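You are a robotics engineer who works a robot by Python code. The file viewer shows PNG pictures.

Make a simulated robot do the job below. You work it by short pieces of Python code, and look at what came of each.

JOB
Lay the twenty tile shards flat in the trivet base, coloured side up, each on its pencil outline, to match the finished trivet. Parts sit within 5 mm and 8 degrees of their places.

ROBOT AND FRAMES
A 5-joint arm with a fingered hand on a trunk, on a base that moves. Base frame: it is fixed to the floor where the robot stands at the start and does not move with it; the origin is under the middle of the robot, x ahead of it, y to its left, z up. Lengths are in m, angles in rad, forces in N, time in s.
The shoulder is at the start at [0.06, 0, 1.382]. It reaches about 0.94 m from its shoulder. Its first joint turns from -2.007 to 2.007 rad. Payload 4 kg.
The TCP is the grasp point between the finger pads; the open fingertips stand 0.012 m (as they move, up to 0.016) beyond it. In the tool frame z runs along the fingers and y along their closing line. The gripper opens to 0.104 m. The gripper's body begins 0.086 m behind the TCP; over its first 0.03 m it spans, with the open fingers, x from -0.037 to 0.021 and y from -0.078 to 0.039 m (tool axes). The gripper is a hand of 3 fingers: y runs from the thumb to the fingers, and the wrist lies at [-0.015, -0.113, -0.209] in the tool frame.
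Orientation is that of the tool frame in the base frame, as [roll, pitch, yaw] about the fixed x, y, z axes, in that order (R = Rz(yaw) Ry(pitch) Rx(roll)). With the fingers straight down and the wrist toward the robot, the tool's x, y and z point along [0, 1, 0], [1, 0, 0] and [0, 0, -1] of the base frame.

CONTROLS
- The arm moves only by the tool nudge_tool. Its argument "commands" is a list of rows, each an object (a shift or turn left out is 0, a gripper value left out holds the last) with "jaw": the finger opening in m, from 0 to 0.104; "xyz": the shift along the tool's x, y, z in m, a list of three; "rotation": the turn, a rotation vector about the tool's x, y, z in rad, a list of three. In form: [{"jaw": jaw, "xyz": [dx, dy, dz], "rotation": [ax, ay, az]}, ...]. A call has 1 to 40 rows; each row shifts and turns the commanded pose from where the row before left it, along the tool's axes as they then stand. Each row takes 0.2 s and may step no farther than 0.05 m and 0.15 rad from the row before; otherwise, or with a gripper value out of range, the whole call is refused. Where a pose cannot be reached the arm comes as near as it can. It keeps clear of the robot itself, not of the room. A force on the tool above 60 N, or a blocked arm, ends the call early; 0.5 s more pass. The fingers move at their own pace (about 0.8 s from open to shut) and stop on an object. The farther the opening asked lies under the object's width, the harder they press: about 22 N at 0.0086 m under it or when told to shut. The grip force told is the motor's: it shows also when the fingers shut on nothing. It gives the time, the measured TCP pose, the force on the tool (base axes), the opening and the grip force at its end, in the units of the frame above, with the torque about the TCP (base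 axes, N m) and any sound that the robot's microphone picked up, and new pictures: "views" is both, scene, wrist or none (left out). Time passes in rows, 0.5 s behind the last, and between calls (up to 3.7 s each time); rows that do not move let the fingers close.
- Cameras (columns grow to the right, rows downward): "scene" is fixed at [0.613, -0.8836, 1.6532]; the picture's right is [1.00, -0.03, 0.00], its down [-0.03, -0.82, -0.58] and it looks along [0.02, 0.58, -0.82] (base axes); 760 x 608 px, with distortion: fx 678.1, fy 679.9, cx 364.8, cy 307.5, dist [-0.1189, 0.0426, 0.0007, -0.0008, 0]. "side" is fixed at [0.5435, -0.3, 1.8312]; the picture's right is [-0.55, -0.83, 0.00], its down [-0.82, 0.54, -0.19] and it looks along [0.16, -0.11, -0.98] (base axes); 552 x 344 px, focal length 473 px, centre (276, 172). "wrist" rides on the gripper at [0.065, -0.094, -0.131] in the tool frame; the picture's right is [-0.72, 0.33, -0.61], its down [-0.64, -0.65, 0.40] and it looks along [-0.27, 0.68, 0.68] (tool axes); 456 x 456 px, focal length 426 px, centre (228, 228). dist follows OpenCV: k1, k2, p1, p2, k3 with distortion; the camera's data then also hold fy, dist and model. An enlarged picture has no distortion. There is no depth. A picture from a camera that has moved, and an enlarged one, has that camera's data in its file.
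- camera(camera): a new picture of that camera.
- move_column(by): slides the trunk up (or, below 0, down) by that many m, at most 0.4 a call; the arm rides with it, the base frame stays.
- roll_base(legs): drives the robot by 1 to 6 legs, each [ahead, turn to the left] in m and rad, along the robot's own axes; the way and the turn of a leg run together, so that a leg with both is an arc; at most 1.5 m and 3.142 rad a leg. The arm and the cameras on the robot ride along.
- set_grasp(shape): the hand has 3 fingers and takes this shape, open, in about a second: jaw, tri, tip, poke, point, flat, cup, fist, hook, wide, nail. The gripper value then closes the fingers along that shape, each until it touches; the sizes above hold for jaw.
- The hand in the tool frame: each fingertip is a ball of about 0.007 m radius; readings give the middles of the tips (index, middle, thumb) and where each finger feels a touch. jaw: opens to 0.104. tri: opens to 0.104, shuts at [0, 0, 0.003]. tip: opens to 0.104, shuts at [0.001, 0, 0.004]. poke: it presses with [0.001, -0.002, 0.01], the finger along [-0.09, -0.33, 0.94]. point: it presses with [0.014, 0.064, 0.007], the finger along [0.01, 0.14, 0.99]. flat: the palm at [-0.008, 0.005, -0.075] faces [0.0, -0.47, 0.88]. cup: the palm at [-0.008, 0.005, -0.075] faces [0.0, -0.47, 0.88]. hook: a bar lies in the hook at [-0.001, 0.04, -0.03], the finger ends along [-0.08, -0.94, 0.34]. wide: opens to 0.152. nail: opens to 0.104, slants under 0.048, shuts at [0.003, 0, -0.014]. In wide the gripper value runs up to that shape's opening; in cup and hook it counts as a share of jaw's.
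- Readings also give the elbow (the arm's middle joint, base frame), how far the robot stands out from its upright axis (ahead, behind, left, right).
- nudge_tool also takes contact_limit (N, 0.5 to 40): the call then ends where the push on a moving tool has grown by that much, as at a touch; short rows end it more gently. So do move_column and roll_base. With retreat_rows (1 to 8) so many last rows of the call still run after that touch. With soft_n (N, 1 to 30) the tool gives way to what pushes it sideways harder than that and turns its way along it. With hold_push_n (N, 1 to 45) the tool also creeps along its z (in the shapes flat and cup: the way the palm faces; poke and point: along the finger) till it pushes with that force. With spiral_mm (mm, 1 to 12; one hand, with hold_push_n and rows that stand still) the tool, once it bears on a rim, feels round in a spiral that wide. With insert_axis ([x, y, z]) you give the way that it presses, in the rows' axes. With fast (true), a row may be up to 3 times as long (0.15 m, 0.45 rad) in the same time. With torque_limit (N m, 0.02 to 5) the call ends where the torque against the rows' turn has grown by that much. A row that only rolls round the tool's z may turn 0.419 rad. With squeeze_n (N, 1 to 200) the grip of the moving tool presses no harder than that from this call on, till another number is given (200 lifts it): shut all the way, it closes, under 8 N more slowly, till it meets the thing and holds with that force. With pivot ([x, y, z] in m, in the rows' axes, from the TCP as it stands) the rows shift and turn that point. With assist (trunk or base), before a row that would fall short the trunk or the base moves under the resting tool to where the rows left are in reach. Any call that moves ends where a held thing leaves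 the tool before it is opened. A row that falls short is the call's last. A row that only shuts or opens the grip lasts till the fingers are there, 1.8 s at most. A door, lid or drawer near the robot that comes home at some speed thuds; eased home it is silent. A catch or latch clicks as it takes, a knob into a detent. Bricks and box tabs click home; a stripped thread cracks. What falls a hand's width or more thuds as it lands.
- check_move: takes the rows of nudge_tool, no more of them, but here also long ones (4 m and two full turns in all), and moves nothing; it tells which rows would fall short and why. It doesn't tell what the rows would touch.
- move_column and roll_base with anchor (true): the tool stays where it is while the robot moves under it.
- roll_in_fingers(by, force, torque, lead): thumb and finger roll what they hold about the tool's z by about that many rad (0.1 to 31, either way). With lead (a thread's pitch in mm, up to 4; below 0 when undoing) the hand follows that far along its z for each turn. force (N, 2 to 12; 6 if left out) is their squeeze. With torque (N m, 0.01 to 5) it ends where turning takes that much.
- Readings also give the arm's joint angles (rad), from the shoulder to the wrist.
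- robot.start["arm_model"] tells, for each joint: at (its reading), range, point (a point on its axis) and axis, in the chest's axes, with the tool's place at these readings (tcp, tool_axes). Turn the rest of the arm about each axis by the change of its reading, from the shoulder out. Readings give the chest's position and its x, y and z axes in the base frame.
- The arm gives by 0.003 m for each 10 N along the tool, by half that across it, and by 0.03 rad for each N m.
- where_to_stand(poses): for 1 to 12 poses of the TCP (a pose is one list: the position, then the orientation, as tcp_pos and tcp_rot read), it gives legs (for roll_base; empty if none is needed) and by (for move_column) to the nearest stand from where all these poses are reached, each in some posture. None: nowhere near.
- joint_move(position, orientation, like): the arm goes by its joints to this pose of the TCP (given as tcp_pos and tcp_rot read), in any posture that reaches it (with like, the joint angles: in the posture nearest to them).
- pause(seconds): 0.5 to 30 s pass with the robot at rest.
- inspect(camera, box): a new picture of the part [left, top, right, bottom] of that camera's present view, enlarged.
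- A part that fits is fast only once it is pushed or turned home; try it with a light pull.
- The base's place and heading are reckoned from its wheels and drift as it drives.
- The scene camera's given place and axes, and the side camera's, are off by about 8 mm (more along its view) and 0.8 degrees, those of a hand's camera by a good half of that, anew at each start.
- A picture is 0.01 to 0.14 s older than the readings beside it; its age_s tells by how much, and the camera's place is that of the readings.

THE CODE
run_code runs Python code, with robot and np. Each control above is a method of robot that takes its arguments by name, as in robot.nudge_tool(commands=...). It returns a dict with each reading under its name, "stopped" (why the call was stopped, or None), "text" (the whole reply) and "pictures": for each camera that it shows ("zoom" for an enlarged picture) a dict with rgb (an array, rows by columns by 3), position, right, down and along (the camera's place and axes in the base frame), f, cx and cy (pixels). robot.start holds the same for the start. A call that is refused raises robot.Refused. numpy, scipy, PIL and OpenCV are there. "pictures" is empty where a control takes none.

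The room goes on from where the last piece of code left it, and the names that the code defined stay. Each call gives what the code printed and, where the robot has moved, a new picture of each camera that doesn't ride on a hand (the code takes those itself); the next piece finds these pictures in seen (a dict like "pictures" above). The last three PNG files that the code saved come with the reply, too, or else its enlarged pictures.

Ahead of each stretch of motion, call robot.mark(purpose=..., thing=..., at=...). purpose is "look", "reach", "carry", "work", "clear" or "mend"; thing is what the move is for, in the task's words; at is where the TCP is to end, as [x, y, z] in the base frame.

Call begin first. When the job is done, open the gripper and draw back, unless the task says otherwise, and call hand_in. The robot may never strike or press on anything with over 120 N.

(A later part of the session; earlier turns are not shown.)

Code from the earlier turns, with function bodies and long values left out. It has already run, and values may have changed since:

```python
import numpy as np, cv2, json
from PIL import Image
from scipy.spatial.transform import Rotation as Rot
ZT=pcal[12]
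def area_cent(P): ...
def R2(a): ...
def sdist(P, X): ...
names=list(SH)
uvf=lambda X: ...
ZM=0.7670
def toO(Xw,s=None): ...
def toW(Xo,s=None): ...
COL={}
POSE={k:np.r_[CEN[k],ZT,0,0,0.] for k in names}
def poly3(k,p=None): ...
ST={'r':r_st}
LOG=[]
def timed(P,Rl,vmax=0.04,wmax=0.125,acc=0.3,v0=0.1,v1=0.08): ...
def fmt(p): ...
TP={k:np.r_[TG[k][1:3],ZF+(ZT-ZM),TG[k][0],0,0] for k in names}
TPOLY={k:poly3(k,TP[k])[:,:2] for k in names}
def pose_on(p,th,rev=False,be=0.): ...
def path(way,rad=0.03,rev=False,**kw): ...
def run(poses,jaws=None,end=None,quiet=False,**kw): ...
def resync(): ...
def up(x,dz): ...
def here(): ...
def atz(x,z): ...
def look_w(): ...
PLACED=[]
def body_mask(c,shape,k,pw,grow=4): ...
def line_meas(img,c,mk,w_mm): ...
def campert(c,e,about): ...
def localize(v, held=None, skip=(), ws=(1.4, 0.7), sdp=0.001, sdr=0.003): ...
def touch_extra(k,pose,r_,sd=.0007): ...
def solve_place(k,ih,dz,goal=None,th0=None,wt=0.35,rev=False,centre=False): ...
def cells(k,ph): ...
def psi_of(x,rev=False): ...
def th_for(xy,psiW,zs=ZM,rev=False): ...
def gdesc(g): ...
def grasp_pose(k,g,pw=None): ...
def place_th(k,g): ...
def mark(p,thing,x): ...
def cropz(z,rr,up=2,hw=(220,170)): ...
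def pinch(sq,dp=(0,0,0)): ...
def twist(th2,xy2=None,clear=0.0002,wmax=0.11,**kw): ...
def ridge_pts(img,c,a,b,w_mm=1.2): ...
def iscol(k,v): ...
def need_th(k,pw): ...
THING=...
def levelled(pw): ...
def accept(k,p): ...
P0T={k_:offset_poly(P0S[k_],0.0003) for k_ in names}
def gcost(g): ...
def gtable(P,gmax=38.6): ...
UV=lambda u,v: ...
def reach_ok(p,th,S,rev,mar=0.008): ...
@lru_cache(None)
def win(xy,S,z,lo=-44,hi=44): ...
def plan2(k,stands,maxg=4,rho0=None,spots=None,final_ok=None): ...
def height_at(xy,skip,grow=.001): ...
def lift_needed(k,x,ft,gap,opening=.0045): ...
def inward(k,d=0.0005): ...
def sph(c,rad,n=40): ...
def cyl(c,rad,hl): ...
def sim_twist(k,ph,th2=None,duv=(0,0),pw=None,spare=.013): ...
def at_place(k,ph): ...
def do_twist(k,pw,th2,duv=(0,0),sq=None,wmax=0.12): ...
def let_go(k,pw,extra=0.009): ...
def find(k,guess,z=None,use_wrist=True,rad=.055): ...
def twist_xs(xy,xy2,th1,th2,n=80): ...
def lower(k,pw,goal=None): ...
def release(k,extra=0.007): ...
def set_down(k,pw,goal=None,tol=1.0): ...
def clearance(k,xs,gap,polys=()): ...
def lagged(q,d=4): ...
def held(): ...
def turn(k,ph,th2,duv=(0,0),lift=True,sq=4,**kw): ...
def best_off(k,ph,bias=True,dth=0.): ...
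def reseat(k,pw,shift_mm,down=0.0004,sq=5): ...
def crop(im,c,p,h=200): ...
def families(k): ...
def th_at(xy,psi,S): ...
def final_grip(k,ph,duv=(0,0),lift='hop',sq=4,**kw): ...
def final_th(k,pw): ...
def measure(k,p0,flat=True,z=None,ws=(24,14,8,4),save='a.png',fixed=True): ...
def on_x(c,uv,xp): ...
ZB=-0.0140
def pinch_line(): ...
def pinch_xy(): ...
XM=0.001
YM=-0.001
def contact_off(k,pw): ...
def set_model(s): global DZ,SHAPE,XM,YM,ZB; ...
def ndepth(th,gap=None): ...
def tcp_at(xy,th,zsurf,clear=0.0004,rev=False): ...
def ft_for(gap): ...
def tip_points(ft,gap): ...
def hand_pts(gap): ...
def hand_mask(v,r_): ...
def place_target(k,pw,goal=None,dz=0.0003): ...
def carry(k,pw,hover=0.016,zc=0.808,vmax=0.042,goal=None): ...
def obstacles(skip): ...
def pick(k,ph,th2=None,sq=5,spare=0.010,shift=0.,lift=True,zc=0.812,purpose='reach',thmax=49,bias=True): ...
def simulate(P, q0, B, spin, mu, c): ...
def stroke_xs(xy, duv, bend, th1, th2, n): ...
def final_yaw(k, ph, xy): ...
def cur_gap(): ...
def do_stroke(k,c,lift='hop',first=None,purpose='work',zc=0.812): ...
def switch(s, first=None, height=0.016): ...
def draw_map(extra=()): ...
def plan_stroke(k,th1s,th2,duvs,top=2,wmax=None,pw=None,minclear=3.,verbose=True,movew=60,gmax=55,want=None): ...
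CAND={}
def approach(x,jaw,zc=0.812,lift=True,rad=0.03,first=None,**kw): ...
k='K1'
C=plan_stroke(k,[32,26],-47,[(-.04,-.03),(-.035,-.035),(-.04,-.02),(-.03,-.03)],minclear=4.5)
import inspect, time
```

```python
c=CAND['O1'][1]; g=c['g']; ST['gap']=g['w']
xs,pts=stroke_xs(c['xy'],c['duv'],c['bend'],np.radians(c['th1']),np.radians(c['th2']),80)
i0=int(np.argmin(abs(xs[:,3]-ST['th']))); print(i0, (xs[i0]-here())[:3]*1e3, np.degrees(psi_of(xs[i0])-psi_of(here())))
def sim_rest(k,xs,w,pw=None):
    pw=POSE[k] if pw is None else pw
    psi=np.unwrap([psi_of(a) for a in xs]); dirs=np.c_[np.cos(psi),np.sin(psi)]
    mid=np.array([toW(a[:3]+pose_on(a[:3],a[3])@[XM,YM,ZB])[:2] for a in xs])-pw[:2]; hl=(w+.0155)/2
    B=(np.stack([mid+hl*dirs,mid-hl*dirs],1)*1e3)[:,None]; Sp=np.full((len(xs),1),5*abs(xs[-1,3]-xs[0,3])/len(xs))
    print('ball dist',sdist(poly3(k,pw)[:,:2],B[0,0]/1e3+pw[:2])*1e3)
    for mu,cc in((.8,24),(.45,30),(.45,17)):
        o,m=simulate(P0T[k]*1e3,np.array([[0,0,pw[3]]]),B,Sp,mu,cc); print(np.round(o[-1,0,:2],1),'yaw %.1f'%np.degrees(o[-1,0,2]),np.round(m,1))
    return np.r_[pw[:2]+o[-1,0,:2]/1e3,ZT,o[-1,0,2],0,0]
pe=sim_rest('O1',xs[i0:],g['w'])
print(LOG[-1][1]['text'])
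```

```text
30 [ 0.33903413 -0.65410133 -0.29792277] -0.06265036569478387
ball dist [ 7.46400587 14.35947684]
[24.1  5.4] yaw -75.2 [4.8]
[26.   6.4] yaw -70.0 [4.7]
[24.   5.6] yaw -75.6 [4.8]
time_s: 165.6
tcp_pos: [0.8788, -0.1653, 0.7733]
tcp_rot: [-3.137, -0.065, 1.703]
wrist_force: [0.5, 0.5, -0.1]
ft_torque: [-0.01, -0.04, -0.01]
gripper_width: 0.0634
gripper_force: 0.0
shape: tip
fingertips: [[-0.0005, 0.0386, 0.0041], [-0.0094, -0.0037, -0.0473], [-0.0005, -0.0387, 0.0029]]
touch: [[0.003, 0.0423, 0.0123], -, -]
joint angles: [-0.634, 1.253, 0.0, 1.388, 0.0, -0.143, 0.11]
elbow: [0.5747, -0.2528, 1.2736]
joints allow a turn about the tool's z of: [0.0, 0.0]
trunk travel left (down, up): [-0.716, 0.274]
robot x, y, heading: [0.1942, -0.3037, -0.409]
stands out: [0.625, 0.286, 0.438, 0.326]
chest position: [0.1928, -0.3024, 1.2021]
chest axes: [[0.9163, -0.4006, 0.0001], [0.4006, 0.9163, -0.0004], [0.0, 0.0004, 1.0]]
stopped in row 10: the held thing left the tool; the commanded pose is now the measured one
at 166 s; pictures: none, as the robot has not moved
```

```python
def run_through(ps,js,end,tries=4,**kw):
    # a pushing stroke: the loose-contact alarm is no mishap here, go on with the rows left
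    js=list(js) if js is not None else [None]*len(ps)
    while True:
        r=run(ps,js,end=end,**kw)
        if not r['stopped'] or 'left the tool' not in str(r['stopped']) or tries==0: return r
        tries-=1; p,R=ST['cmd']
        d=[np.linalg.norm(a-p)/.012+Rot.from_matrix(R.T@b).magnitude()/.125 for a,b in ps]; i=int(np.argmin(d))
        if i>=len(ps)-1 and d[-1]<.15: return dict(r,stopped=None)
        i=min(i+1,len(ps)-1)
        if Rot.from_matrix(R.T@ps[i][1]).magnitude()>.145: i-=1
        jw=[j for j in js[:i] if j is not None]; ps=ps[i:]; js=js[i:]
        if jw and js[0] is None and kw.pop('rejaw',False): js[0]=jw[-1]
def do_stroke(k,c,lift='hop',first=None,purpose='work',zc=0.812):
    g=c['g']; ST['gap']=g['w']; xs,pts=stroke_xs(c['xy'],c['duv'],c['bend'],np.radians(c['th1']),np.radians(c['th2']),80)
    x=up(xs[0],.0005); mark('reach' if purpose=='work' else purpose,THING[k],x); r=approach(x,g['w']+.009,zc=zc+DZ,lift=lift,first=first)
    if r['stopped']: return None
    v=look_w(); localize(v,None,ws=(2.5,1.2,.8)); e=np.clip(v['e'][:3],-.0012,.0012)
    xs[:,:3]-=e*[.6,.6,.4]; h=here(); xs+=(h-xs[0])*np.clip(1-np.arange(80)/8,0,1)[:,None]
    Rl=[pose_on(a[:3],a[3]) for a in xs]; Rl[0]=ST['cmd'][1]; ps=timed(xs[:,:3],Rl,vmax=.012,wmax=.125)
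    mark(purpose,THING[k],xs[-1]); r=run_through([ST['cmd']]+ps,[g['w']+c.get('loose',.0008)]+[None]*len(ps),end=xs[-1],squeeze_n=2)
    if r['stopped']: return None
    POSE[k]=find(k,c['poses'][-1]); return POSE[k]
X=xs[i0:].copy(); h=here(); X+=(h-X[0])*np.clip(1-np.arange(len(X))/8,0,1)[:,None]
Rl=[pose_on(a[:3],a[3]) for a in X]; Rl[0]=ST['cmd'][1]; ps=timed(X[:,:3],Rl,vmax=.012,wmax=.125,v0=.3)
mark('work',THING['O1'],X[-1]); r=run_through(ps,None,end=X[-1],squeeze_n=2)
POSE['O1']=find('O1',pe)
```

```text
t 168.5 n12 err [1.  0.8 0.8] [-0.  -0.   0.1] F [1.0, 0.2, 1.4] w 0.0637 g 0.0 tips [[-0.5, 38.6, 4.1], [-0.5, -38.7, 2.9]] touch [[-5.0, 41.0, 10.8], None, [-2.5, -41.1, 10.9]]  
  loc: shift [0. 0. 0.] turn [0. 0. 0.] lines 0 edges 0 med 9.00
 found O1 xyz [ 0.9188 -0.1731  0.7758] yaw -66.1 tilt [ 0. -0.] {'n': 121, 'inl': [11, 0, 42, 68], 'rms': 0.68, 'sd': [0.3, 0.1, 0.2, 0.2, 0.2, 0.2]} 1966
at 168 s; pictures: scene, side, a.png
```

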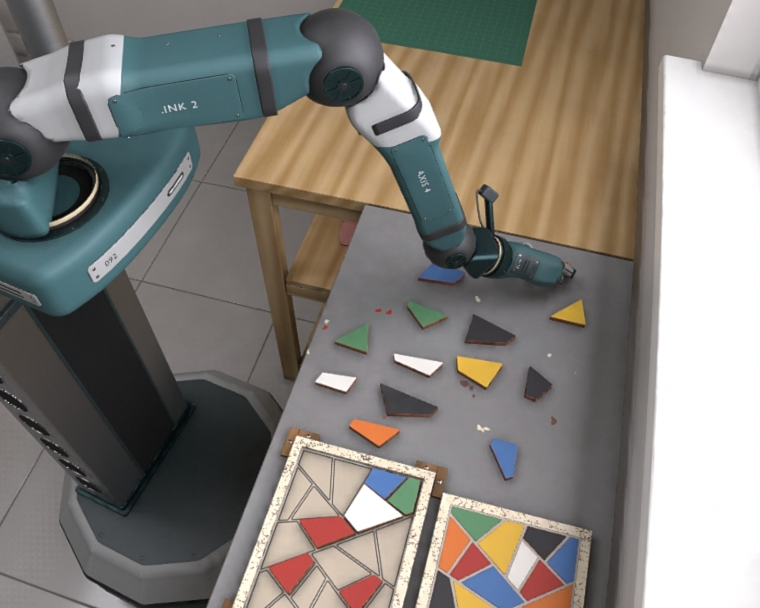

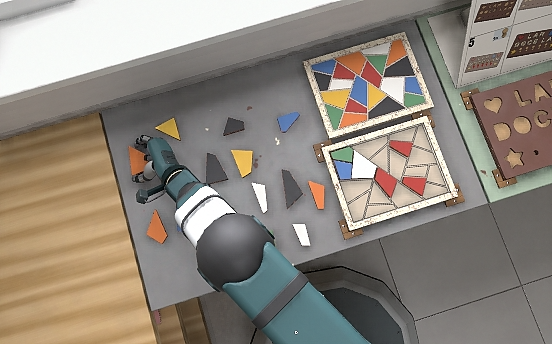

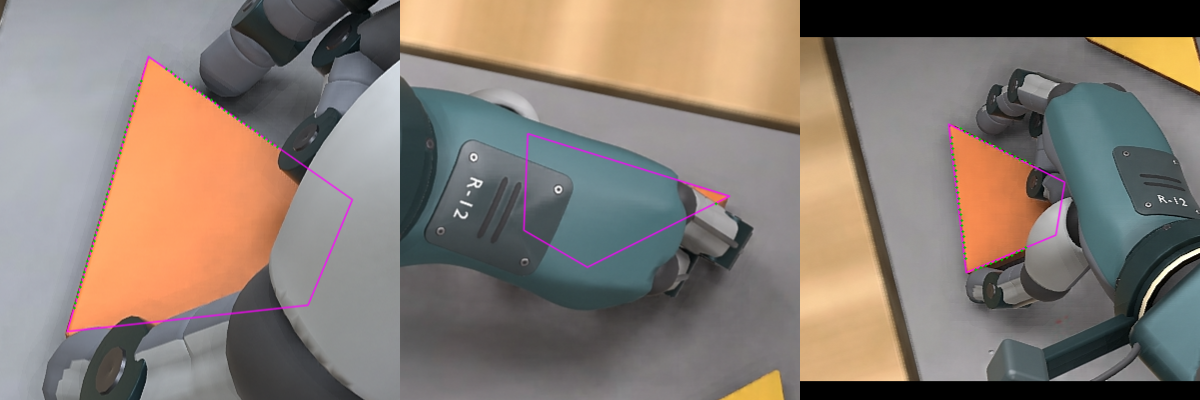

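```python
k='K1'; c=C[0]; print(c['th1'],c['th2'],c['duv'],c['rot'],c['cl'],c['g']['w'])
p=do_stroke('K1',c,first=cur_gap()+.008)
```

```text
32 -47 (-0.04, -0.03) [93.3101863  87.64114983 90.63475126 92.75373575 93.37444066] ('iDIP-K2', 6.3) 0.036682797952383175
t 171.5 n12 err [0.4 0.  0.2] [0.  0.  0.1] F [0.5, -0.4, -0.1] w 0.0449 g 0.0 tips [[-0.1, 29.7, 4.2], [0.2, -31.5, 2.8]]   
  loc: shift [-0.7 -0.5  0.1] turn [-0.01 -0.01  0.01] lines 0 edges 28 med 0.29
t 176.6 n22 err [ 1.  -0.5  0.4] [ 0.1  0.2 -0.1] F [1.4, 0.3, -0.2] w 0.0370 g 0.0 tips [[-0.1, 26.0, 3.7], [-0.1, -27.0, 3.5]] touch [[1.4, 19.9, 3.8], None, None]  
  loc: shift [0.3 0.4 0.2] turn [0.08 0.15 0.02] lines 0 edges 82 med 0.36
 found K1 xyz [ 0.8566 -0.3554  0.7761] yaw 74.5 tilt [ 0.1 -0.1] {'n': 122, 'inl': [35, 12, 40, 29], 'rms': 0.67, 'sd': [0.1, 0.1, 0.2, 0.5, 0.2, 0.2]} 8066
at 177 s; pictures: scene, side, a.png
```

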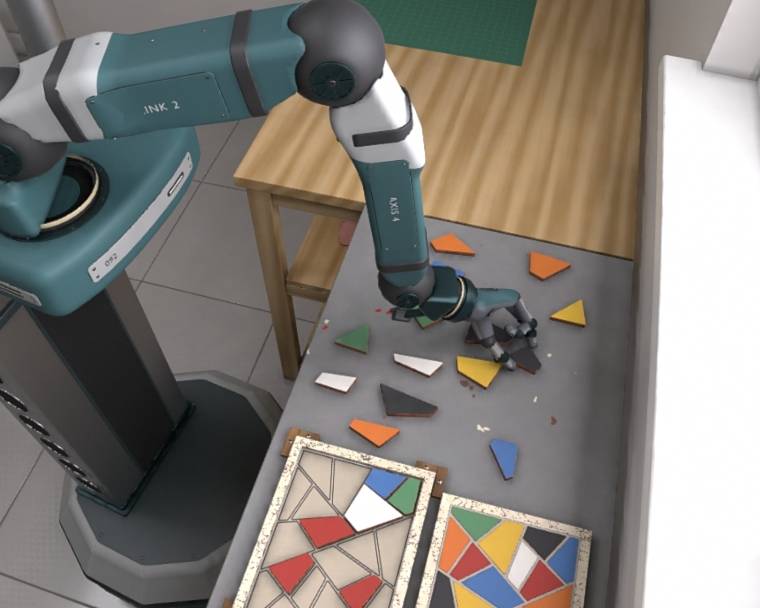

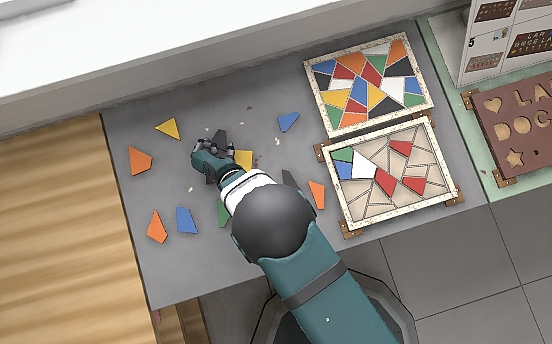

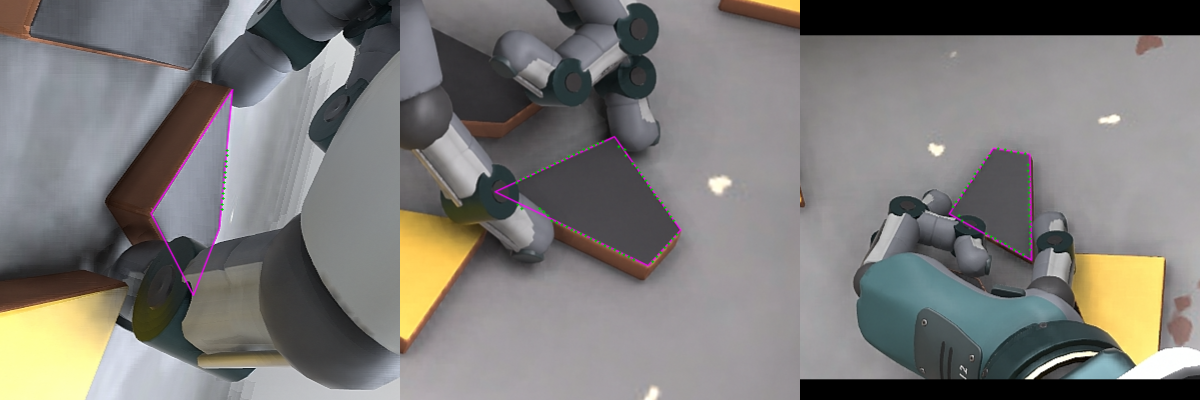

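```python
print(np.degrees(CAND['O1'][1]['poses'][0][3]),CAND['O1'][1]['poses'][0][:2],C[0]['poses'][0])
DATA=[('O1',CAND['O1'][1],[(30,np.array([.8899,-.1786,np.radians(-28.7)])),(79,np.array([.9188,-.1731,np.radians(-66.1)]))]),('K1',C[0],[(79,np.array([.8566,-.3554,np.radians(74.5)]))])]
def stroke_B(k,c,dw=0.,N=80):
    pw=c['poses'][0]; ST['gap']=c['g']['w']; xs,pts=stroke_xs(c['xy'],c['duv'],c['bend'],np.radians(c['th1']),np.radians(c['th2']),N)
    psi=np.unwrap([psi_of(a) for a in xs]); dirs=np.c_[np.cos(psi),np.sin(psi)]; c0=c['xy']-pw[:2]; return pw,xs,c0+pts,dirs
for k_,c_,obs in DATA:
    pw,xs_,mid,dirs=stroke_B(k_,c_)
    print(k_,'obs',[(i,np.round((o[:2]-pw[:2])*1e3,1).tolist(),round(np.degrees(o[2]),1)) for i,o in obs],'hand',np.degrees(c_['bend']),'g',np.degrees(c_['g']['g']))
    for dw in(0,.002,.004):
        hl=(c_['g']['w']+.0155+dw)/2; B=(np.stack([mid+hl*dirs,mid-hl*dirs],1)*1e3)[:,None]
        for mu,cc,sp in((.8,24,5),(.3,24,5),(1.2,24,1),(.8,16,5),(.8,32,5),(.1,24,5)):
            o,m=simulate(P0T[k_]*1e3,np.array([[0,0,pw[3]]]),B,np.full((80,1),sp*abs(xs_[-1,3]-xs_[0,3])/80),mu,cc)
            print('  ',dw,mu,cc,sp,[(np.round(o[i,0,:2],1).tolist(),round(np.degrees(o[i,0,2]),1)) for i,_ in obs])
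```

```text
-0.17012560353441425 [ 0.87466271 -0.20160062] [ 0.86660204 -0.39955184  0.77578358 -0.00352993  0.          0.        ]
O1 obs [(30, [15.2, 23.0], np.float64(-28.7)), (79, [44.1, 28.5], np.float64(-66.1))] hand -73.01687315068918 g 35.53336642148741
   0 0.8 24 5 [([7.6, 17.5], np.float64(-37.7)), ([39.5, 32.8], np.float64(-82.6))]
   0 0.3 24 5 [([8.6, 16.6], np.float64(-35.4)), ([39.2, 30.0], np.float64(-78.1))]
   0 1.2 24 1 [([6.6, 16.3], np.float64(-39.2)), ([38.7, 32.6], np.float64(-83.3))]
   0 0.8 16 5 [([7.5, 17.7], np.float64(-38.0)), ([39.6, 33.0], np.float64(-83.0))]
   0 0.8 32 5 [([8.7, 19.2], np.float64(-31.4)), ([40.4, 31.9], np.float64(-75.9))]
   0 0.1 24 5 [([10.3, 15.6], np.float64(-31.6)), ([39.6, 27.7], np.float64(-73.7))]
   0.002 0.8 24 5 [([7.1, 15.7], np.float64(-38.2)), ([37.9, 31.9], np.float64(-82.9))]
   0.002 0.3 24 5 [([8.1, 14.7], np.float64(-35.8)), ([37.6, 28.9], np.float64(-78.3))]
   0.002 1.2 24 1 [([6.1, 15.1], np.float64(-39.7)), ([37.4, 32.0], np.float64(-83.8))]
   0.002 0.8 16 5 [([6.8, 16.0], np.float64(-38.8)), ([38.0, 32.3], np.float64(-83.6))]
   0.002 0.8 32 5 [([8.2, 18.4], np.float64(-31.0)), ([38.8, 31.1], np.float64(-76.9))]
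   0.002 0.1 24 5 [([10.0, 13.5], np.float64(-31.9)), ([38.0, 26.2], np.float64(-73.8))]
   0.004 0.8 24 5 [([6.5, 13.8], np.float64(-38.5)), ([36.2, 30.9], np.float64(-83.1))]
   0.004 0.3 24 5 [([7.9, 12.6], np.float64(-35.6)), ([36.0, 27.4], np.float64(-78.1))]
   0.004 1.2 24 1 [([5.8, 14.0], np.float64(-39.9)), ([36.1, 31.4], np.float64(-84.1))]
   0.004 0.8 16 5 [([6.1, 14.4], np.float64(-39.6)), ([36.4, 31.6], np.float64(-84.1))]
   0.004 0.8 32 5 [([7.6, 17.6], np.float64(-30.6)), ([37.3, 30.3], np.float64(-77.6))]
   0.004 0.1 24 5 [([9.7, 11.5], np.float64(-32.3)), ([36.5, 24.8], np.float64(-73.8))]
K1 obs [(79, [-10.0, 44.2], np.float64(74.5))] hand 89.65878389294802 g 32.37316641120356
   0 0.8 24 5 [([-10.8, 48.9], np.float64(93.3))]
   0 0.3 24 5 [([-10.5, 44.8], np.float64(80.4))]
   0 1.2 24 1 [([-12.4, 50.8], np.float64(98.4))]
   0 0.8 16 5 [([-11.1, 49.4], np.float64(94.5))]
   0 0.8 32 5 [([-10.4, 48.0], np.float64(90.9))]
   0 0.1 24 5 [([-11.7, 44.0], np.float64(74.9))]
   0.002 0.8 24 5 [([-8.1, 47.4], np.float64(93.4))]
   0.002 0.3 24 5 [([-8.2, 42.5], np.float64(79.9))]
   0.002 1.2 24 1 [([-9.0, 48.9], np.float64(96.9))]
   0.002 0.8 16 5 [([-8.4, 47.9], np.float64(94.6))]
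   0.002 0.8 32 5 [([-7.6, 43.6], np.float64(83.8))]
   0.002 0.1 24 5 [([-0.4, 10.6], np.float64(12.5))]
   0.004 0.8 24 5 [([-0.6, 4.6], np.float64(10.5))]
   0.004 0.3 24 5 [([-1.5, 3.0], np.float64(6.5))]
   0.004 1.2 24 1 [([0.3, 6.3], np.float64(14.5))]
   0.004 0.8 16 5 [([-5.6, 46.5], np.float64(94.5))]
   0.004 0.8 32 5 [([-0.6, 6.0], np.float64(7.6))]
   0.004 0.1 24 5 [([-1.9, 2.5], np.float64(5.1))]
at 177 s; pictures: none, as the robot has not moved
```

```python
src=inspect.getsource(plan_stroke).replace("((.8,24,(0,0)),(.45,30,(1,-1)),(.45,17,(-1,1)),(.9,30,(-1,-1)),(.7,17,(1,1)))","((.1,26,(0,0)),(.05,30,(1,-1)),(.08,19,(-1,1)),(.35,30,(-1,-1)),(.3,19,(1,1)))")
import linecache
def define(src,nm):
    fn='<def %s %d>'%(nm,np.random.randint(1e9)); linecache.cache[fn]=(len(src),None,src.splitlines(True),fn); exec(compile(src,fn,'exec'),globals())
define(src,'plan_stroke')
DUV=lambda rs,step=30:[(round(r_*np.cos(a),4),round(r_*np.sin(a),4)) for r_ in rs for a in np.radians(np.arange(0,360,step))]
t0=time.time()
for k_ in ('B3','O1','G2','G3'):
    CAND[k_]=plan_stroke(k_,[-46,-39,-32,-25,-18],46,DUV((.03,.05)),top=3)
print(time.time()-t0)
```

```text
B3 th -46>46 duv (-25, -43) off -4 w 35 e(3, 1) g 19 hand -90 rot [ -94.  -91.  -96. -100. -102.] mar 15.4 spread 1.0 ('shard-O3', 4.8)
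  B3 th -46>46 duv (-25, -43) off -2 w 36 e(3, 1) g 19 hand -90 rot [ -94.  -90.  -96. -100. -102.] mar 13.4 spread 1.1 ('iDIP-O3', 4.2)
  B3 th -46>46 duv (-25, -43) off -0 w 36 e(3, 1) g 19 hand -90 rot [ -94.  -90.  -96. -100. -101.] mar 11.4 spread 1.2 ('iDIP-O3', 4.0)
   blocked {'shard-O3': 2}
  O1 th -32>46 duv (50, 0) off 8 w 47 e(3, 1) g 18 hand -88 rot [ -94.  -90.  -95.  -95. -101.] mar 4.7 spread 1.4 ('mPIP-Y1', 3.8)
  O1 th -39>46 duv (50, 0) off 6 w 47 e(3, 1) g 12 hand -93 rot [ -94.  -90.  -95. -101. -102.] mar 7.2 spread 1.9 ('mPIP-Y1', 3.8)
  O1 th -39>46 duv (50, 0) off 4 w 47 e(3, 1) g 12 hand -93 rot [ -94.  -90.  -95. -102. -102.] mar 5.1 spread 2.3 ('mPIP-Y1', 3.8)
   blocked {'shard-Y1': 24, 'index-Y1': 1}
  G2 th -18>46 duv (43, 25) off 2 w 32 e(3, 1) g 40 hand -78 rot [-82. -78. -87. -83. -92.] mar 10.5 spread 1.8 ('mPIP-W2', 3.1)
  G2 th -18>46 duv (43, 25) off -0 w 33 e(3, 1) g 39 hand -78 rot [-82. -78. -86. -83. -91.] mar 8.5 spread 2.1 ('mPIP-W2', 3.1)
  G2 th -18>46 duv (43, 25) off -2 w 34 e(3, 1) g 39 hand -78 rot [-82. -78. -86. -83. -90.] mar 6.7 spread 2.4 ('mPIP-W2', 4.0)
   blocked {'shard-W2': 4}
  G3 th -18>46 duv (-43, 25) off 2 w 49 e(1, 0) g 43 hand -68 rot [-75. -71. -80. -74. -81.] mar 4.1 spread 2.6 ('mPIP-W2', 10.5)
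  G3 th -18>46 duv (-43, 25) off -0 w 46 e(1, 0) g 43 hand -68 rot [-75. -70. -80. -75. -81.] mar 6.5 spread 2.6 ('mPIP-W2', 10.3)
  G3 th -18>46 duv (-43, 25) off -2 w 43 e(1, 0) g 43 hand -68 rot [-74. -69. -80. -72. -81.] mar 8.6 spread 2.8 ('mPIP-W2', 9.8)
41.19648456573486
at 177 s; pictures: none, as the robot has not moved
```

```python
REM=[k_ for k_ in names if k_ not in PLACED]
def grip_table(k,gmax=30,step=4):
    out=[]; ST['comw']=1
    for ph in range(0,360,step):
        g=best_off(k,ph,False)
        if g is None or np.degrees(g['g'])>gmax or g['com']>.003: continue
        ST['gap']=g['w']; t=np.degrees(place_th(k,g))
        out.append((ph,round(np.degrees(g['g'])),round(g['w']*1e3),round(g['com']*1e3,1),round(g['mar']*1e3),round(t)))
    ST['comw']=0; return out
GT={}
for k_ in REM:
    GT[k_]=grip_table(k_)
    print(k_,'area %.0f'%(area_cent(P0T[k_])[0]*1e6),'TPyaw %.0f'%np.degrees(TP[k_][3]),[a for a in GT[k_] if abs(a[5])<50 and a[1]<=min(b[1] for b in GT[k_] if abs(b[0]-a[0])<20)+7])
```

```text
Traceback (most recent call last):
  File "code88", line 13, in <module>
    GT[k_]=grip_table(k_)
           ~~~~~~~~~~^^^^
  File "code88", line 8, in grip_table
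    ST['gap']=g['w']; t=np.degrees(place_th(k,g))
                                   ~~~~~~~~^^^^^
  File "code28", line 27, in place_th
    return th_for(TP[k][:2]+R2(TP[k][3])@g['mid'],g['phi']+TP[k][3],ZF)
  File "code28", line 12, in th_for
    def th_for(xy,psiW,zs=ZM,rev=False): return opt.brentq(lambda t:wrap(psi_of(tcp_at(xy,t,zs,rev=rev),rev)-psiW),-1.25,1.25)
                                                ~~~~~~~~~~^^^^^^^^^^^^^^^^^^^^^^^^^^^^^^^^^^^^^^^^^^^^^^^^^^^^^^^^^^^^^^^^^^^^
ValueError: f(a) and f(b) must have different signs
at 177 s; pictures: none, as the robot has not moved
```

```python
def grip_table(k,gmax=30,step=4):
    out=[]; ST['comw']=1
    for ph in range(0,360,step):
        g=best_off(k,ph,False)
        if g is None or np.degrees(g['g'])>gmax or g['com']>.003: continue
        ST['gap']=g['w']
        try: t=np.degrees(place_th(k,g))
        except ValueError: continue
        out.append((ph,round(np.degrees(g['g'])),round(g['w']*1e3),round(g['com']*1e3,1),round(g['mar']*1e3),round(t)))
    ST['comw']=0; return out
for k_ in REM:
    GT[k_]=grip_table(k_)
    print(k_,'area %.0f'%(area_cent(P0T[k_])[0]*1e6),'TPyaw %.0f'%np.degrees(TP[k_][3]),' '.join('%d:g%d,w%d,c%.1f,m%d,t%d |'%a for a in GT[k_] if abs(a[5])<50 and a[1]<=min(b[1] for b in GT[k_] if abs(b[0]-a[0])<20)+7))
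```

```text
Y1 area 1422 TPyaw 114 
K1 area 1298 TPyaw 90 12:g30,w35,c0.1,m8,t14 | 48:g15,w42,c1.4,m4,t-11 | 52:g11,w42,c1.5,m7,t-14 | 56:g16,w42,c0.0,m8,t-17 | 192:g30,w35,c0.1,m8,t14 | 228:g15,w42,c1.4,m4,t-11 | 232:g11,w42,c1.5,m7,t-14 | 236:g16,w42,c0.0,m8,t-17 |
B2 area 1371 TPyaw 37 104:g24,w29,c0.1,m18,t-15 | 108:g18,w28,c0.1,m17,t-18 | 112:g19,w28,c0.1,m16,t-21 | 116:g25,w29,c0.1,m14,t-25 | 284:g24,w29,c0.1,m18,t-15 | 288:g18,w28,c0.1,m17,t-18 | 292:g19,w28,c0.1,m16,t-21 | 296:g25,w29,c0.1,m14,t-25 |
Y2 area 2094 TPyaw 64 72:g17,w37,c0.1,m22,t-6 | 76:g14,w37,c0.0,m21,t-9 | 80:g20,w37,c0.0,m19,t-12 | 252:g17,w37,c0.1,m22,t-6 | 256:g14,w37,c0.0,m21,t-9 | 260:g20,w37,c0.0,m19,t-12 |
O1 area 2288 TPyaw 158 120:g13,w48,c0.1,m10,t24 | 124:g9,w48,c0.0,m8,t20 | 128:g14,w48,c1.4,m6,t17 | 156:g30,w44,c0.1,m10,t-4 | 160:g29,w44,c0.1,m13,t-7 | 300:g13,w48,c0.1,m10,t24 | 304:g9,w48,c0.0,m8,t20 | 308:g14,w48,c1.4,m6,t17 | 336:g30,w44,c0.1,m10,t-4 | 340:g29,w44,c0.1,m13,t-7 |
K2 area 2380 TPyaw -87 64:g23,w38,c0.0,m27,t-8 | 68:g18,w37,c0.0,m29,t-11 | 72:g17,w37,c0.0,m29,t-14 | 76:g22,w38,c0.0,m27,t-17 | 244:g23,w38,c0.0,m27,t-8 | 248:g18,w37,c0.0,m29,t-11 | 252:g17,w37,c0.0,m29,t-14 | 256:g22,w38,c0.0,m27,t-17 |
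W2 area 1289 TPyaw 86 64:g16,w21,c0.1,m23,t-9 | 68:g10,w21,c0.1,m22,t-12 | 72:g12,w21,c0.1,m21,t-15 | 244:g16,w21,c0.1,m23,t-9 | 248:g10,w21,c0.1,m22,t-12 | 252:g12,w21,c0.1,m21,t-15 |
K3 area 2278 TPyaw -80 72:g16,w33,c0.1,m20,t-24 | 76:g13,w33,c0.1,m22,t-28 | 80:g19,w33,c0.0,m23,t-33 | 252:g16,w33,c0.1,m20,t-24 | 256:g13,w33,c0.1,m22,t-28 | 260:g19,w33,c0.0,m23,t-33 |
O2 area 1415 TPyaw -92 60:g17,w26,c0.1,m18,t-11 | 64:g12,w26,c0.1,m17,t-14 | 68:g18,w26,c0.0,m15,t-17 | 240:g17,w26,c0.1,m18,t-11 | 244:g12,w26,c0.1,m17,t-14 | 248:g18,w26,c0.0,m15,t-17 |
O3 area 1796 TPyaw -42 20:g24,w47,c1.3,m5,t-9 | 24:g18,w46,c1.7,m3,t-12 | 56:g28,w35,c0.0,m13,t-46 | 200:g24,w47,c1.3,m5,t-9 | 204:g18,w46,c1.7,m3,t-12 | 236:g28,w35,c0.0,m13,t-46 |
B3 area 2001 TPyaw 155 136:g4,w53,c1.3,m3,t16 | 140:g6,w53,c1.5,m6,t13 | 144:g11,w53,c0.2,m7,t10 | 316:g4,w53,c1.3,m3,t16 | 320:g6,w53,c1.5,m6,t13 | 324:g11,w53,c0.2,m7,t10 |
G2 area 1431 TPyaw -171 88:g29,w34,c1.5,m7,t24 | 92:g29,w35,c0.1,m7,t20 | 136:g21,w54,c1.2,m4,t-12 | 140:g26,w55,c1.4,m4,t-15 | 268:g29,w34,c1.5,m7,t24 | 272:g29,w35,c0.1,m7,t20 | 316:g21,w54,c1.2,m4,t-12 | 320:g26,w55,c1.4,m4,t-15 |
G3 area 1384 TPyaw 152 148:g28,w34,c0.0,m15,t11 | 328:g28,w34,c0.0,m15,t11 |
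W3 area 1111 TPyaw -108 68:g15,w23,c0.1,m21,t-9 | 72:g9,w22,c0.1,m20,t-12 | 76:g8,w22,c0.1,m19,t-15 | 80:g14,w23,c0.1,m17,t-18 | 248:g15,w23,c0.1,m21,t-9 | 252:g9,w22,c0.1,m20,t-12 | 256:g8,w22,c0.1,m19,t-15 | 260:g14,w23,c0.1,m17,t-18 |
at 177 s; pictures: none, as the robot has not moved
```

```python
for ph in(122,124,126):
    ST['comw']=1
    for duv in((0,0),(0,-.02),(.01,-.03)): sim_twist('O1',ph,None,duv)
    at_place('O1',ph)
ST['comw']=0
im=np.full((800,1000,3),220,np.uint8); f=lambda P:(np.c_[(uvf(P)[:,0]-.46)*3400,780-(uvf(P)[:,1]-.02)*3400]).astype(np.int32)
for j in names:
    if j in PLACED: cv2.fillPoly(im,[f(TPOLY[j])],tuple(int(a) for a in COL[j]))
    cv2.polylines(im,[f(TPOLY[j])],True,(0,0,0),1); cv2.putText(im,j,tuple(int(a) for a in f(TPOLY[j]).mean(0)-[12,-5]),0,.7,(0,0,0),2)
FPH=dict(B2=290,K1=232,Y2=255,W2=249,O1=124,B3=142,G2=90,G3=148,K2=70,K3=75,O2=64,W3=74,O3=61,Y1=276)
for j,ph in FPH.items():
    g=best_off(j,ph,False); m=TP[j][:2]+R2(TP[j][3])@g['mid']; d=np.array([np.cos(g['phi']+TP[j][3]),np.sin(g['phi']+TP[j][3])])
    for s in(1,-1): cv2.circle(im,tuple(int(a) for a in f((m+s*d*(g['w']/2+.007))[None])[0]),24,(255,0,255) if s>0 else (0,0,255),1)
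    cv2.line(im,*[tuple(int(a) for a in f((m+s*d*(g['w']/2+.007))[None])[0]) for s in(1,-1)],(255,0,255),1)
Image.fromarray(im).save('a.png')
```

```text
O1 122 g 10 com 0.3 mar 8.6 w 48.3 th -41->22 yaw -66->-138 reach True open [('iDIP-wood', 10.1), ('iDIP-mat', 11.5)] sweep [('iDIP-mat', 10.7), ('iDIP-wood', 12.7)]
O1 122 g 10 com 0.3 mar 8.6 w 48.3 th -41->22 yaw -66->-137 reach True open [('iDIP-wood', 10.1), ('iDIP-mat', 11.5)] sweep [('iDIP-mat', 10.7), ('iDIP-wood', 12.7)]
O1 122 g 10 com 0.3 mar 8.6 w 48.3 th -41->22 yaw -66->-138 reach True open [('iDIP-wood', 10.1), ('iDIP-mat', 11.5)] sweep [('iDIP-mat', 10.7), ('iDIP-wood', 12.7)]
   place O1 122 g 10 com 0.3 mar 8.6 w 48.3 th 22 lift [9.4 2.4] reach True
O1 124 g 9 com 0.3 mar 7.4 w 48.4 th -44->20 yaw -66->-138 reach True open [('iDIP-wood', 9.3), ('iDIP-mat', 10.4)] sweep [('iDIP-mat', 9.6), ('iDIP-wood', 11.5)]
O1 124 g 9 com 0.3 mar 7.4 w 48.4 th -44->20 yaw -66->-138 reach True open [('iDIP-wood', 9.3), ('iDIP-mat', 10.4)] sweep [('iDIP-mat', 9.6), ('iDIP-wood', 11.5)]
O1 124 g 9 com 0.3 mar 7.4 w 48.4 th -44->20 yaw -66->-138 reach True open [('iDIP-wood', 9.3), ('iDIP-mat', 10.4)] sweep [('iDIP-mat', 9.6), ('iDIP-wood', 11.5)]
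   place O1 124 g 9 com 0.3 mar 7.4 w 48.4 th 20 lift [9.4 3.1] reach True
O1 126 g 11 com 0.3 mar 6.6 w 48.3 th -48->18 yaw -66->-138 reach True open [('iDIP-wood', 7.9), ('iDIP-mat', 9.2)] sweep [('iDIP-mat', 8.4), ('tIP-mat', 11.9)]
O1 126 g 11 com 0.3 mar 6.6 w 48.3 th -48->18 yaw -66->-138 reach True open [('iDIP-wood', 7.9), ('iDIP-mat', 9.2)] sweep [('iDIP-mat', 8.4), ('tIP-mat', 11.9)]
O1 126 g 11 com 0.3 mar 6.6 w 48.3 th -48->18 yaw -66->-138 reach True open [('iDIP-wood', 7.9), ('iDIP-mat', 9.2)] sweep [('iDIP-mat', 8.4), ('tIP-mat', 11.9)]
   place O1 126 g 11 com 0.3 mar 6.6 w 48.3 th 18 lift [9.4 7.1] reach True
at 177 s; pictures: a.png
```

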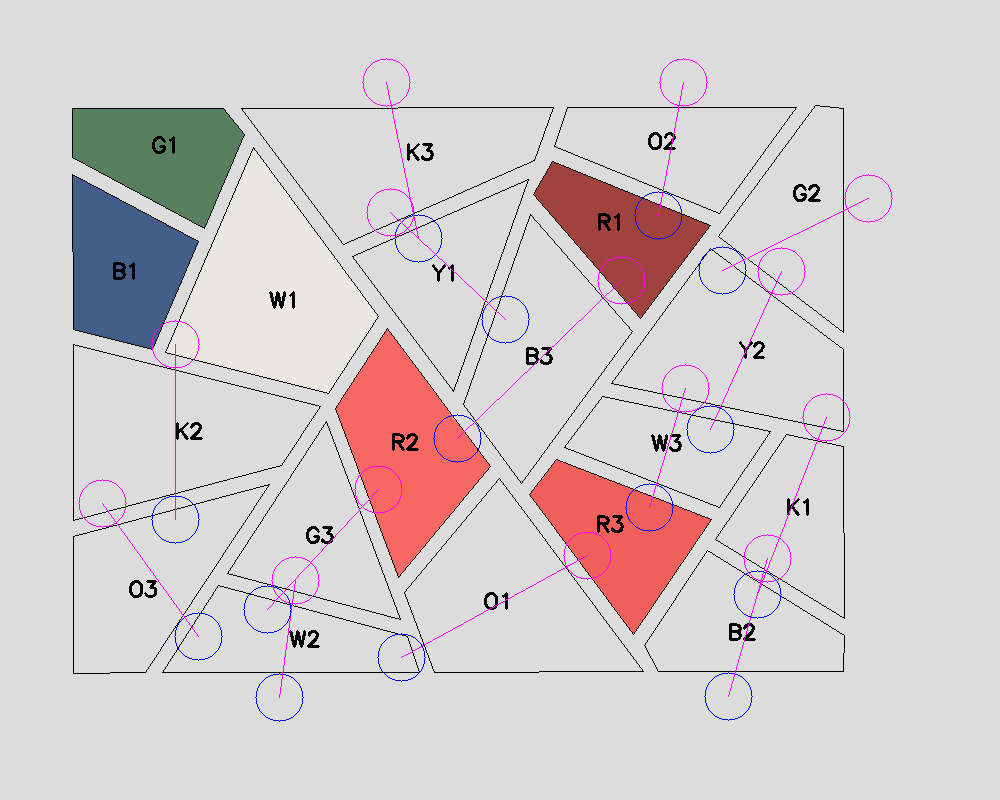

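```python
src=inspect.getsource(pick).replace("thmax=49,bias=True):","thmax=49,bias=True,first=None):").replace("zc=zc,lift=lift)","zc=zc,lift=lift,first=first)")
define(src,'pick')
k='O1'; ST['comw']=1; p=pick(k,122,None,sq=5,lift='hop',first=cur_gap()+.007); ST['comw']=0
print(held(), contact_off(k,p), np.degrees(need_th(k,p)))
```

```text
O1 g 10 com 1.0 mar 7.9 w 48.5 th -40.9 -> 22.0 ('iDIP-wood', 10.9)
t 179.4 n11 err [ 1.1 -0.2  1. ] [-0.2  0.1  0. ] F [0.1, 0.3, -0.2] w 0.0595 g 0.1 tips [[0.3, 37.6, 4.3], [0.4, -36.8, 3.5]]   
  loc: shift [0.7 0.7 0.5] turn [-0.02  0.08  0.01] lines 0 edges 37 med 0.63
t 180.4 n2 err [ 0.4 -0.  -0.2] [-0.1  0.1  0. ] F [-0.1, 0.8, 0.2] w 0.0460 g 5.3 tips [[0.2, 31.1, 4.7], [-1.3, -32.1, 2.7]] touch [[-0.2, 27.9, 7.9], None, [-1.1, -25.5, 4.0]]  
  loc: shift [0. 0. 0.] turn [0. 0. 0.] lines 0 edges 0 med 9.00
  hand by shard [ 0.7  0.7 -0.2]
  O1 xyz [ 0.9189 -0.1735  0.7757] yaw -65.8 tilt [ 0.4 -0.2] | d [ 0.1 -0.4 -0.1] 0.3 inl [44, 18, 69, 64] rms 0.82 cams [73, 81, 56] sd [0.2, 0.1, 0.1, 0.3, 0.2, 0.1]
True (-0.9935448332831109, 10.73002236073916) 22.28366192330138
at 180 s; pictures: scene, side, a.png
```

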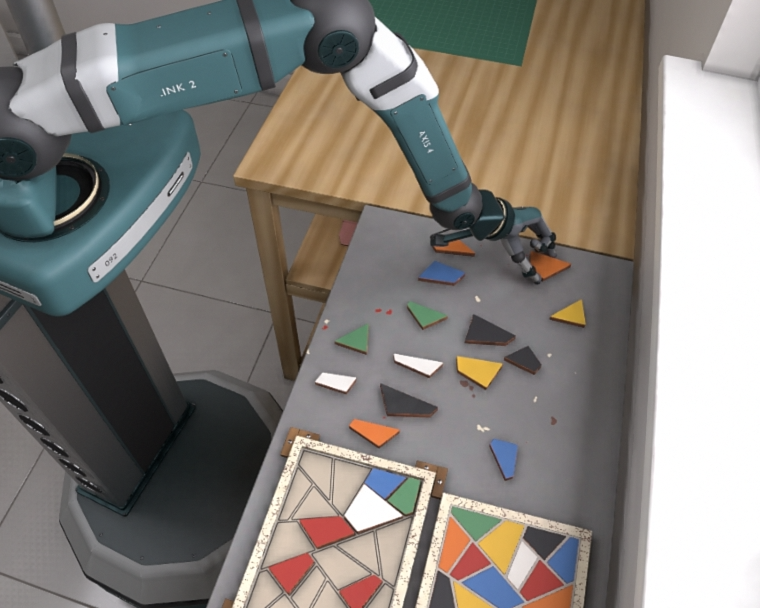

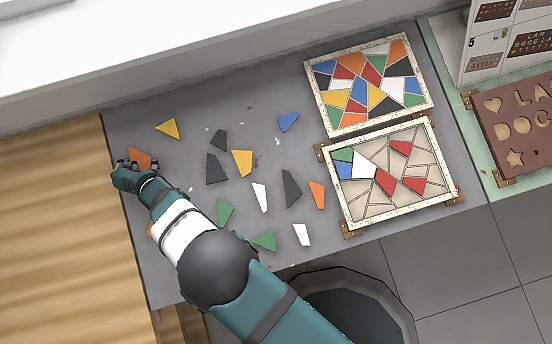

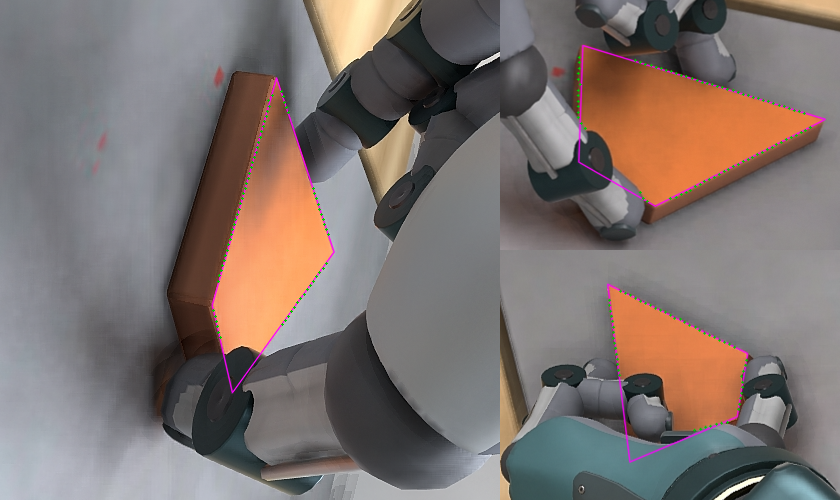

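```python
p=do_twist(k,p,np.radians(5),(0.005,-0.02))
print(held(), contact_off(k,p), np.degrees(need_th(k,p)))
```

```text
t 183.5 n14 err [ 0.8 -0.2  0.3] [-0.  -0.1  0.1] F [1.1, -0.4, 0.3] w 0.0452 g 5.0 tips [[1.4, 28.8, 3.8], [-0.1, -30.4, 3.5]] touch [[0.5, 23.7, 4.6], None, [-1.5, -25.0, 3.1]]  
  hand turned -50.8
  loc: shift [0.9 0.1 0.6] turn [-0.02 -0.    0.06] lines 0 edges 14 med 0.43
  hand by shard [0.6 0.4 0.4]
  O1 xyz [ 0.9009 -0.1756  0.7749] yaw -114.8 tilt [ 1.3 -0.8] | d [ 0.9  0.5 -0.7] 1.8 inl [53, 2, 36, 41] rms 0.51 cams [69, 69, 9] sd [0.2, 0.1, 0.2, 0.3, 0.4, 0.5]
True (-0.4135365211861578, 12.991682468787982) 24.019966339017962
at 183 s; pictures: scene, side, a.png
```

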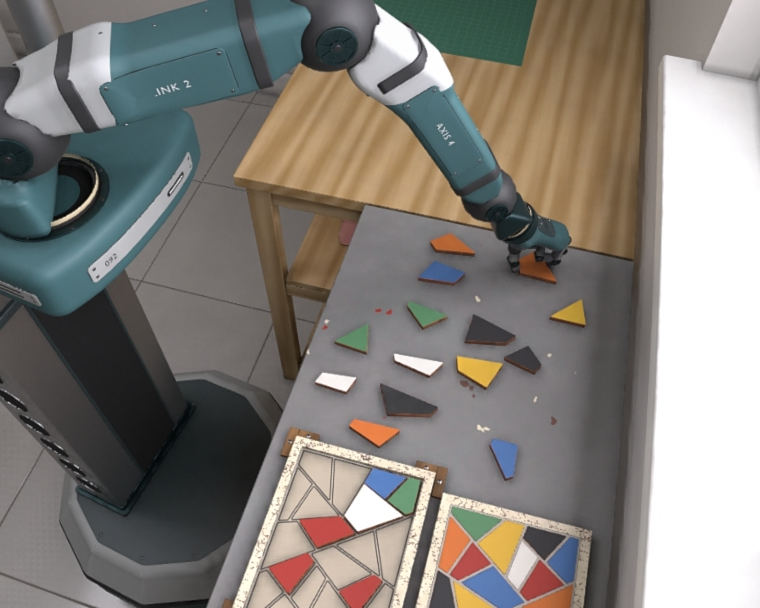

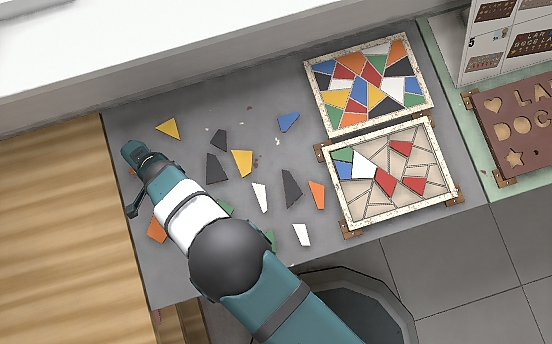

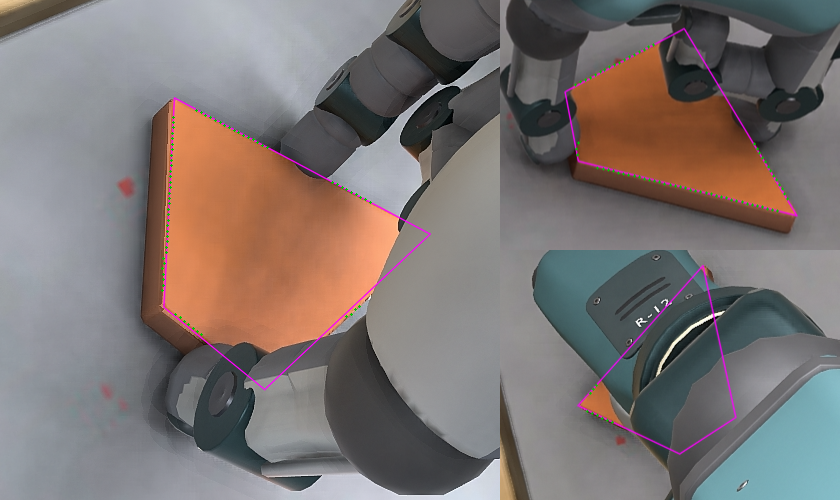

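```python
p=reseat(k,p,0.2,down=.0009,sq=5)
print(held(), np.degrees(need_th(k,p)))
```

```text
t 185.4 n4 err [1.2 0.1 1.2] [-0.  -0.1  0.1] F [-0.3, -0.1, 2.8] w 0.0461 g 5.4 tips [[0.1, 29.6, 4.5], [0.1, -30.3, 2.7]] touch [[1.4, 28.7, 9.2], None, [-2.7, -28.9, 6.4]]  {'mean force': [-0.06, 0.21, 2.77]}
  loc: shift [0.9 0.  0.7] turn [-0.03 -0.    0.05] lines 0 edges 14 med 0.38
  hand by shard [0.9 0.1 1.5]
  O1 xyz [ 0.9012 -0.1761  0.7755] yaw -115.1 tilt [ 0.9 -0.1] | d [ 0.3 -0.5 -0.3] -0.3 inl [49, 9, 34, 27] rms 0.84 cams [66, 72, 8] sd [0.1, 0.1, 0.1, 0.3, 0.2, 0.2]
  contact off -0.3 mm, wedge 13
True 23.87952373662082
at 185 s; pictures: scene, side, a.png
```

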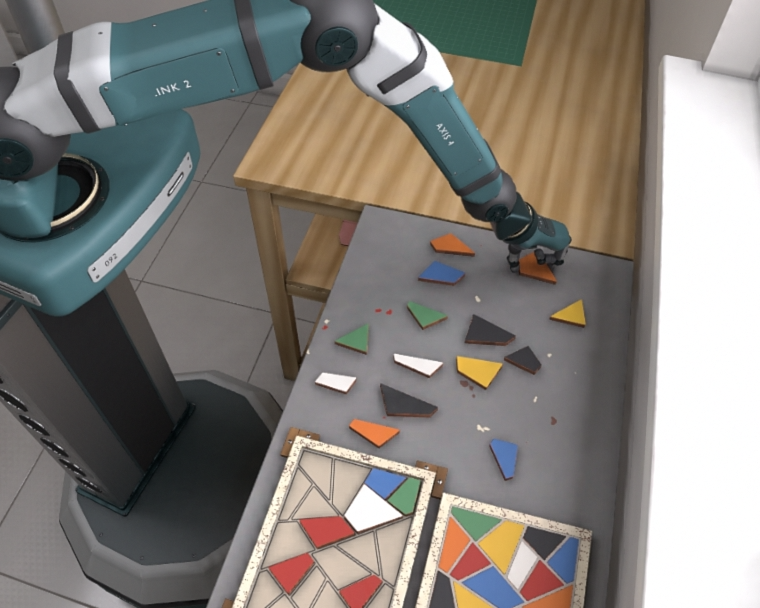

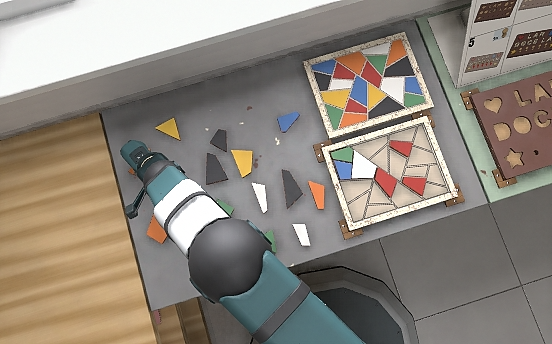

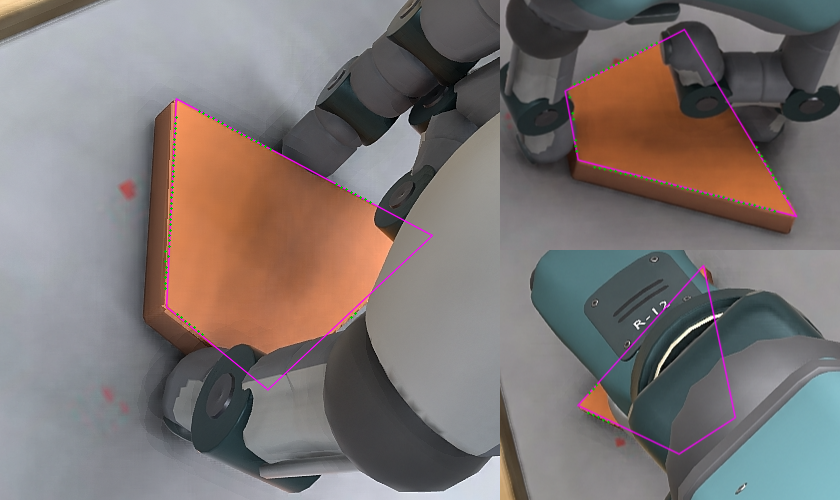

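```python
p=do_twist(k,p,final_th(k,p),(0.008,-0.008))
print(held(), contact_off(k,p), np.degrees(need_th(k,p)), np.degrees(ST['th']))
```

```text
t 187.5 n9 err [ 1.2  0.1 -0.2] [-0.  -0.1 -0. ] F [1.5, -2.6, 4.9] w 0.0446 g 5.4 tips [[0.0, 29.1, 3.8], [0.2, -29.8, 3.4]] touch [[-1.1, 25.3, 4.0], None, [-3.5, -28.1, 7.2]]  
  hand turned -24.9
  loc: shift [0. 0. 0.] turn [0. 0. 0.] lines 0 edges 0 med 9.00
  hand by shard [-0.1  1.2  0.3]
  O1 xyz [ 0.8913 -0.1832  0.7741] yaw -141.4 tilt [ 0.4 -1.6] | d [ 0.7  0.7 -1.4] -1.4 inl [34, 13, 34, 43] rms 0.67 cams [61, 43, 37] sd [0.2, 0.1, 0.3, 0.4, 0.7, 0.4]
True (-0.06106843113046964, 10.967268673419124) 22.480005676077297 25.64590944871944
at 187 s; pictures: scene, side, a.png
```

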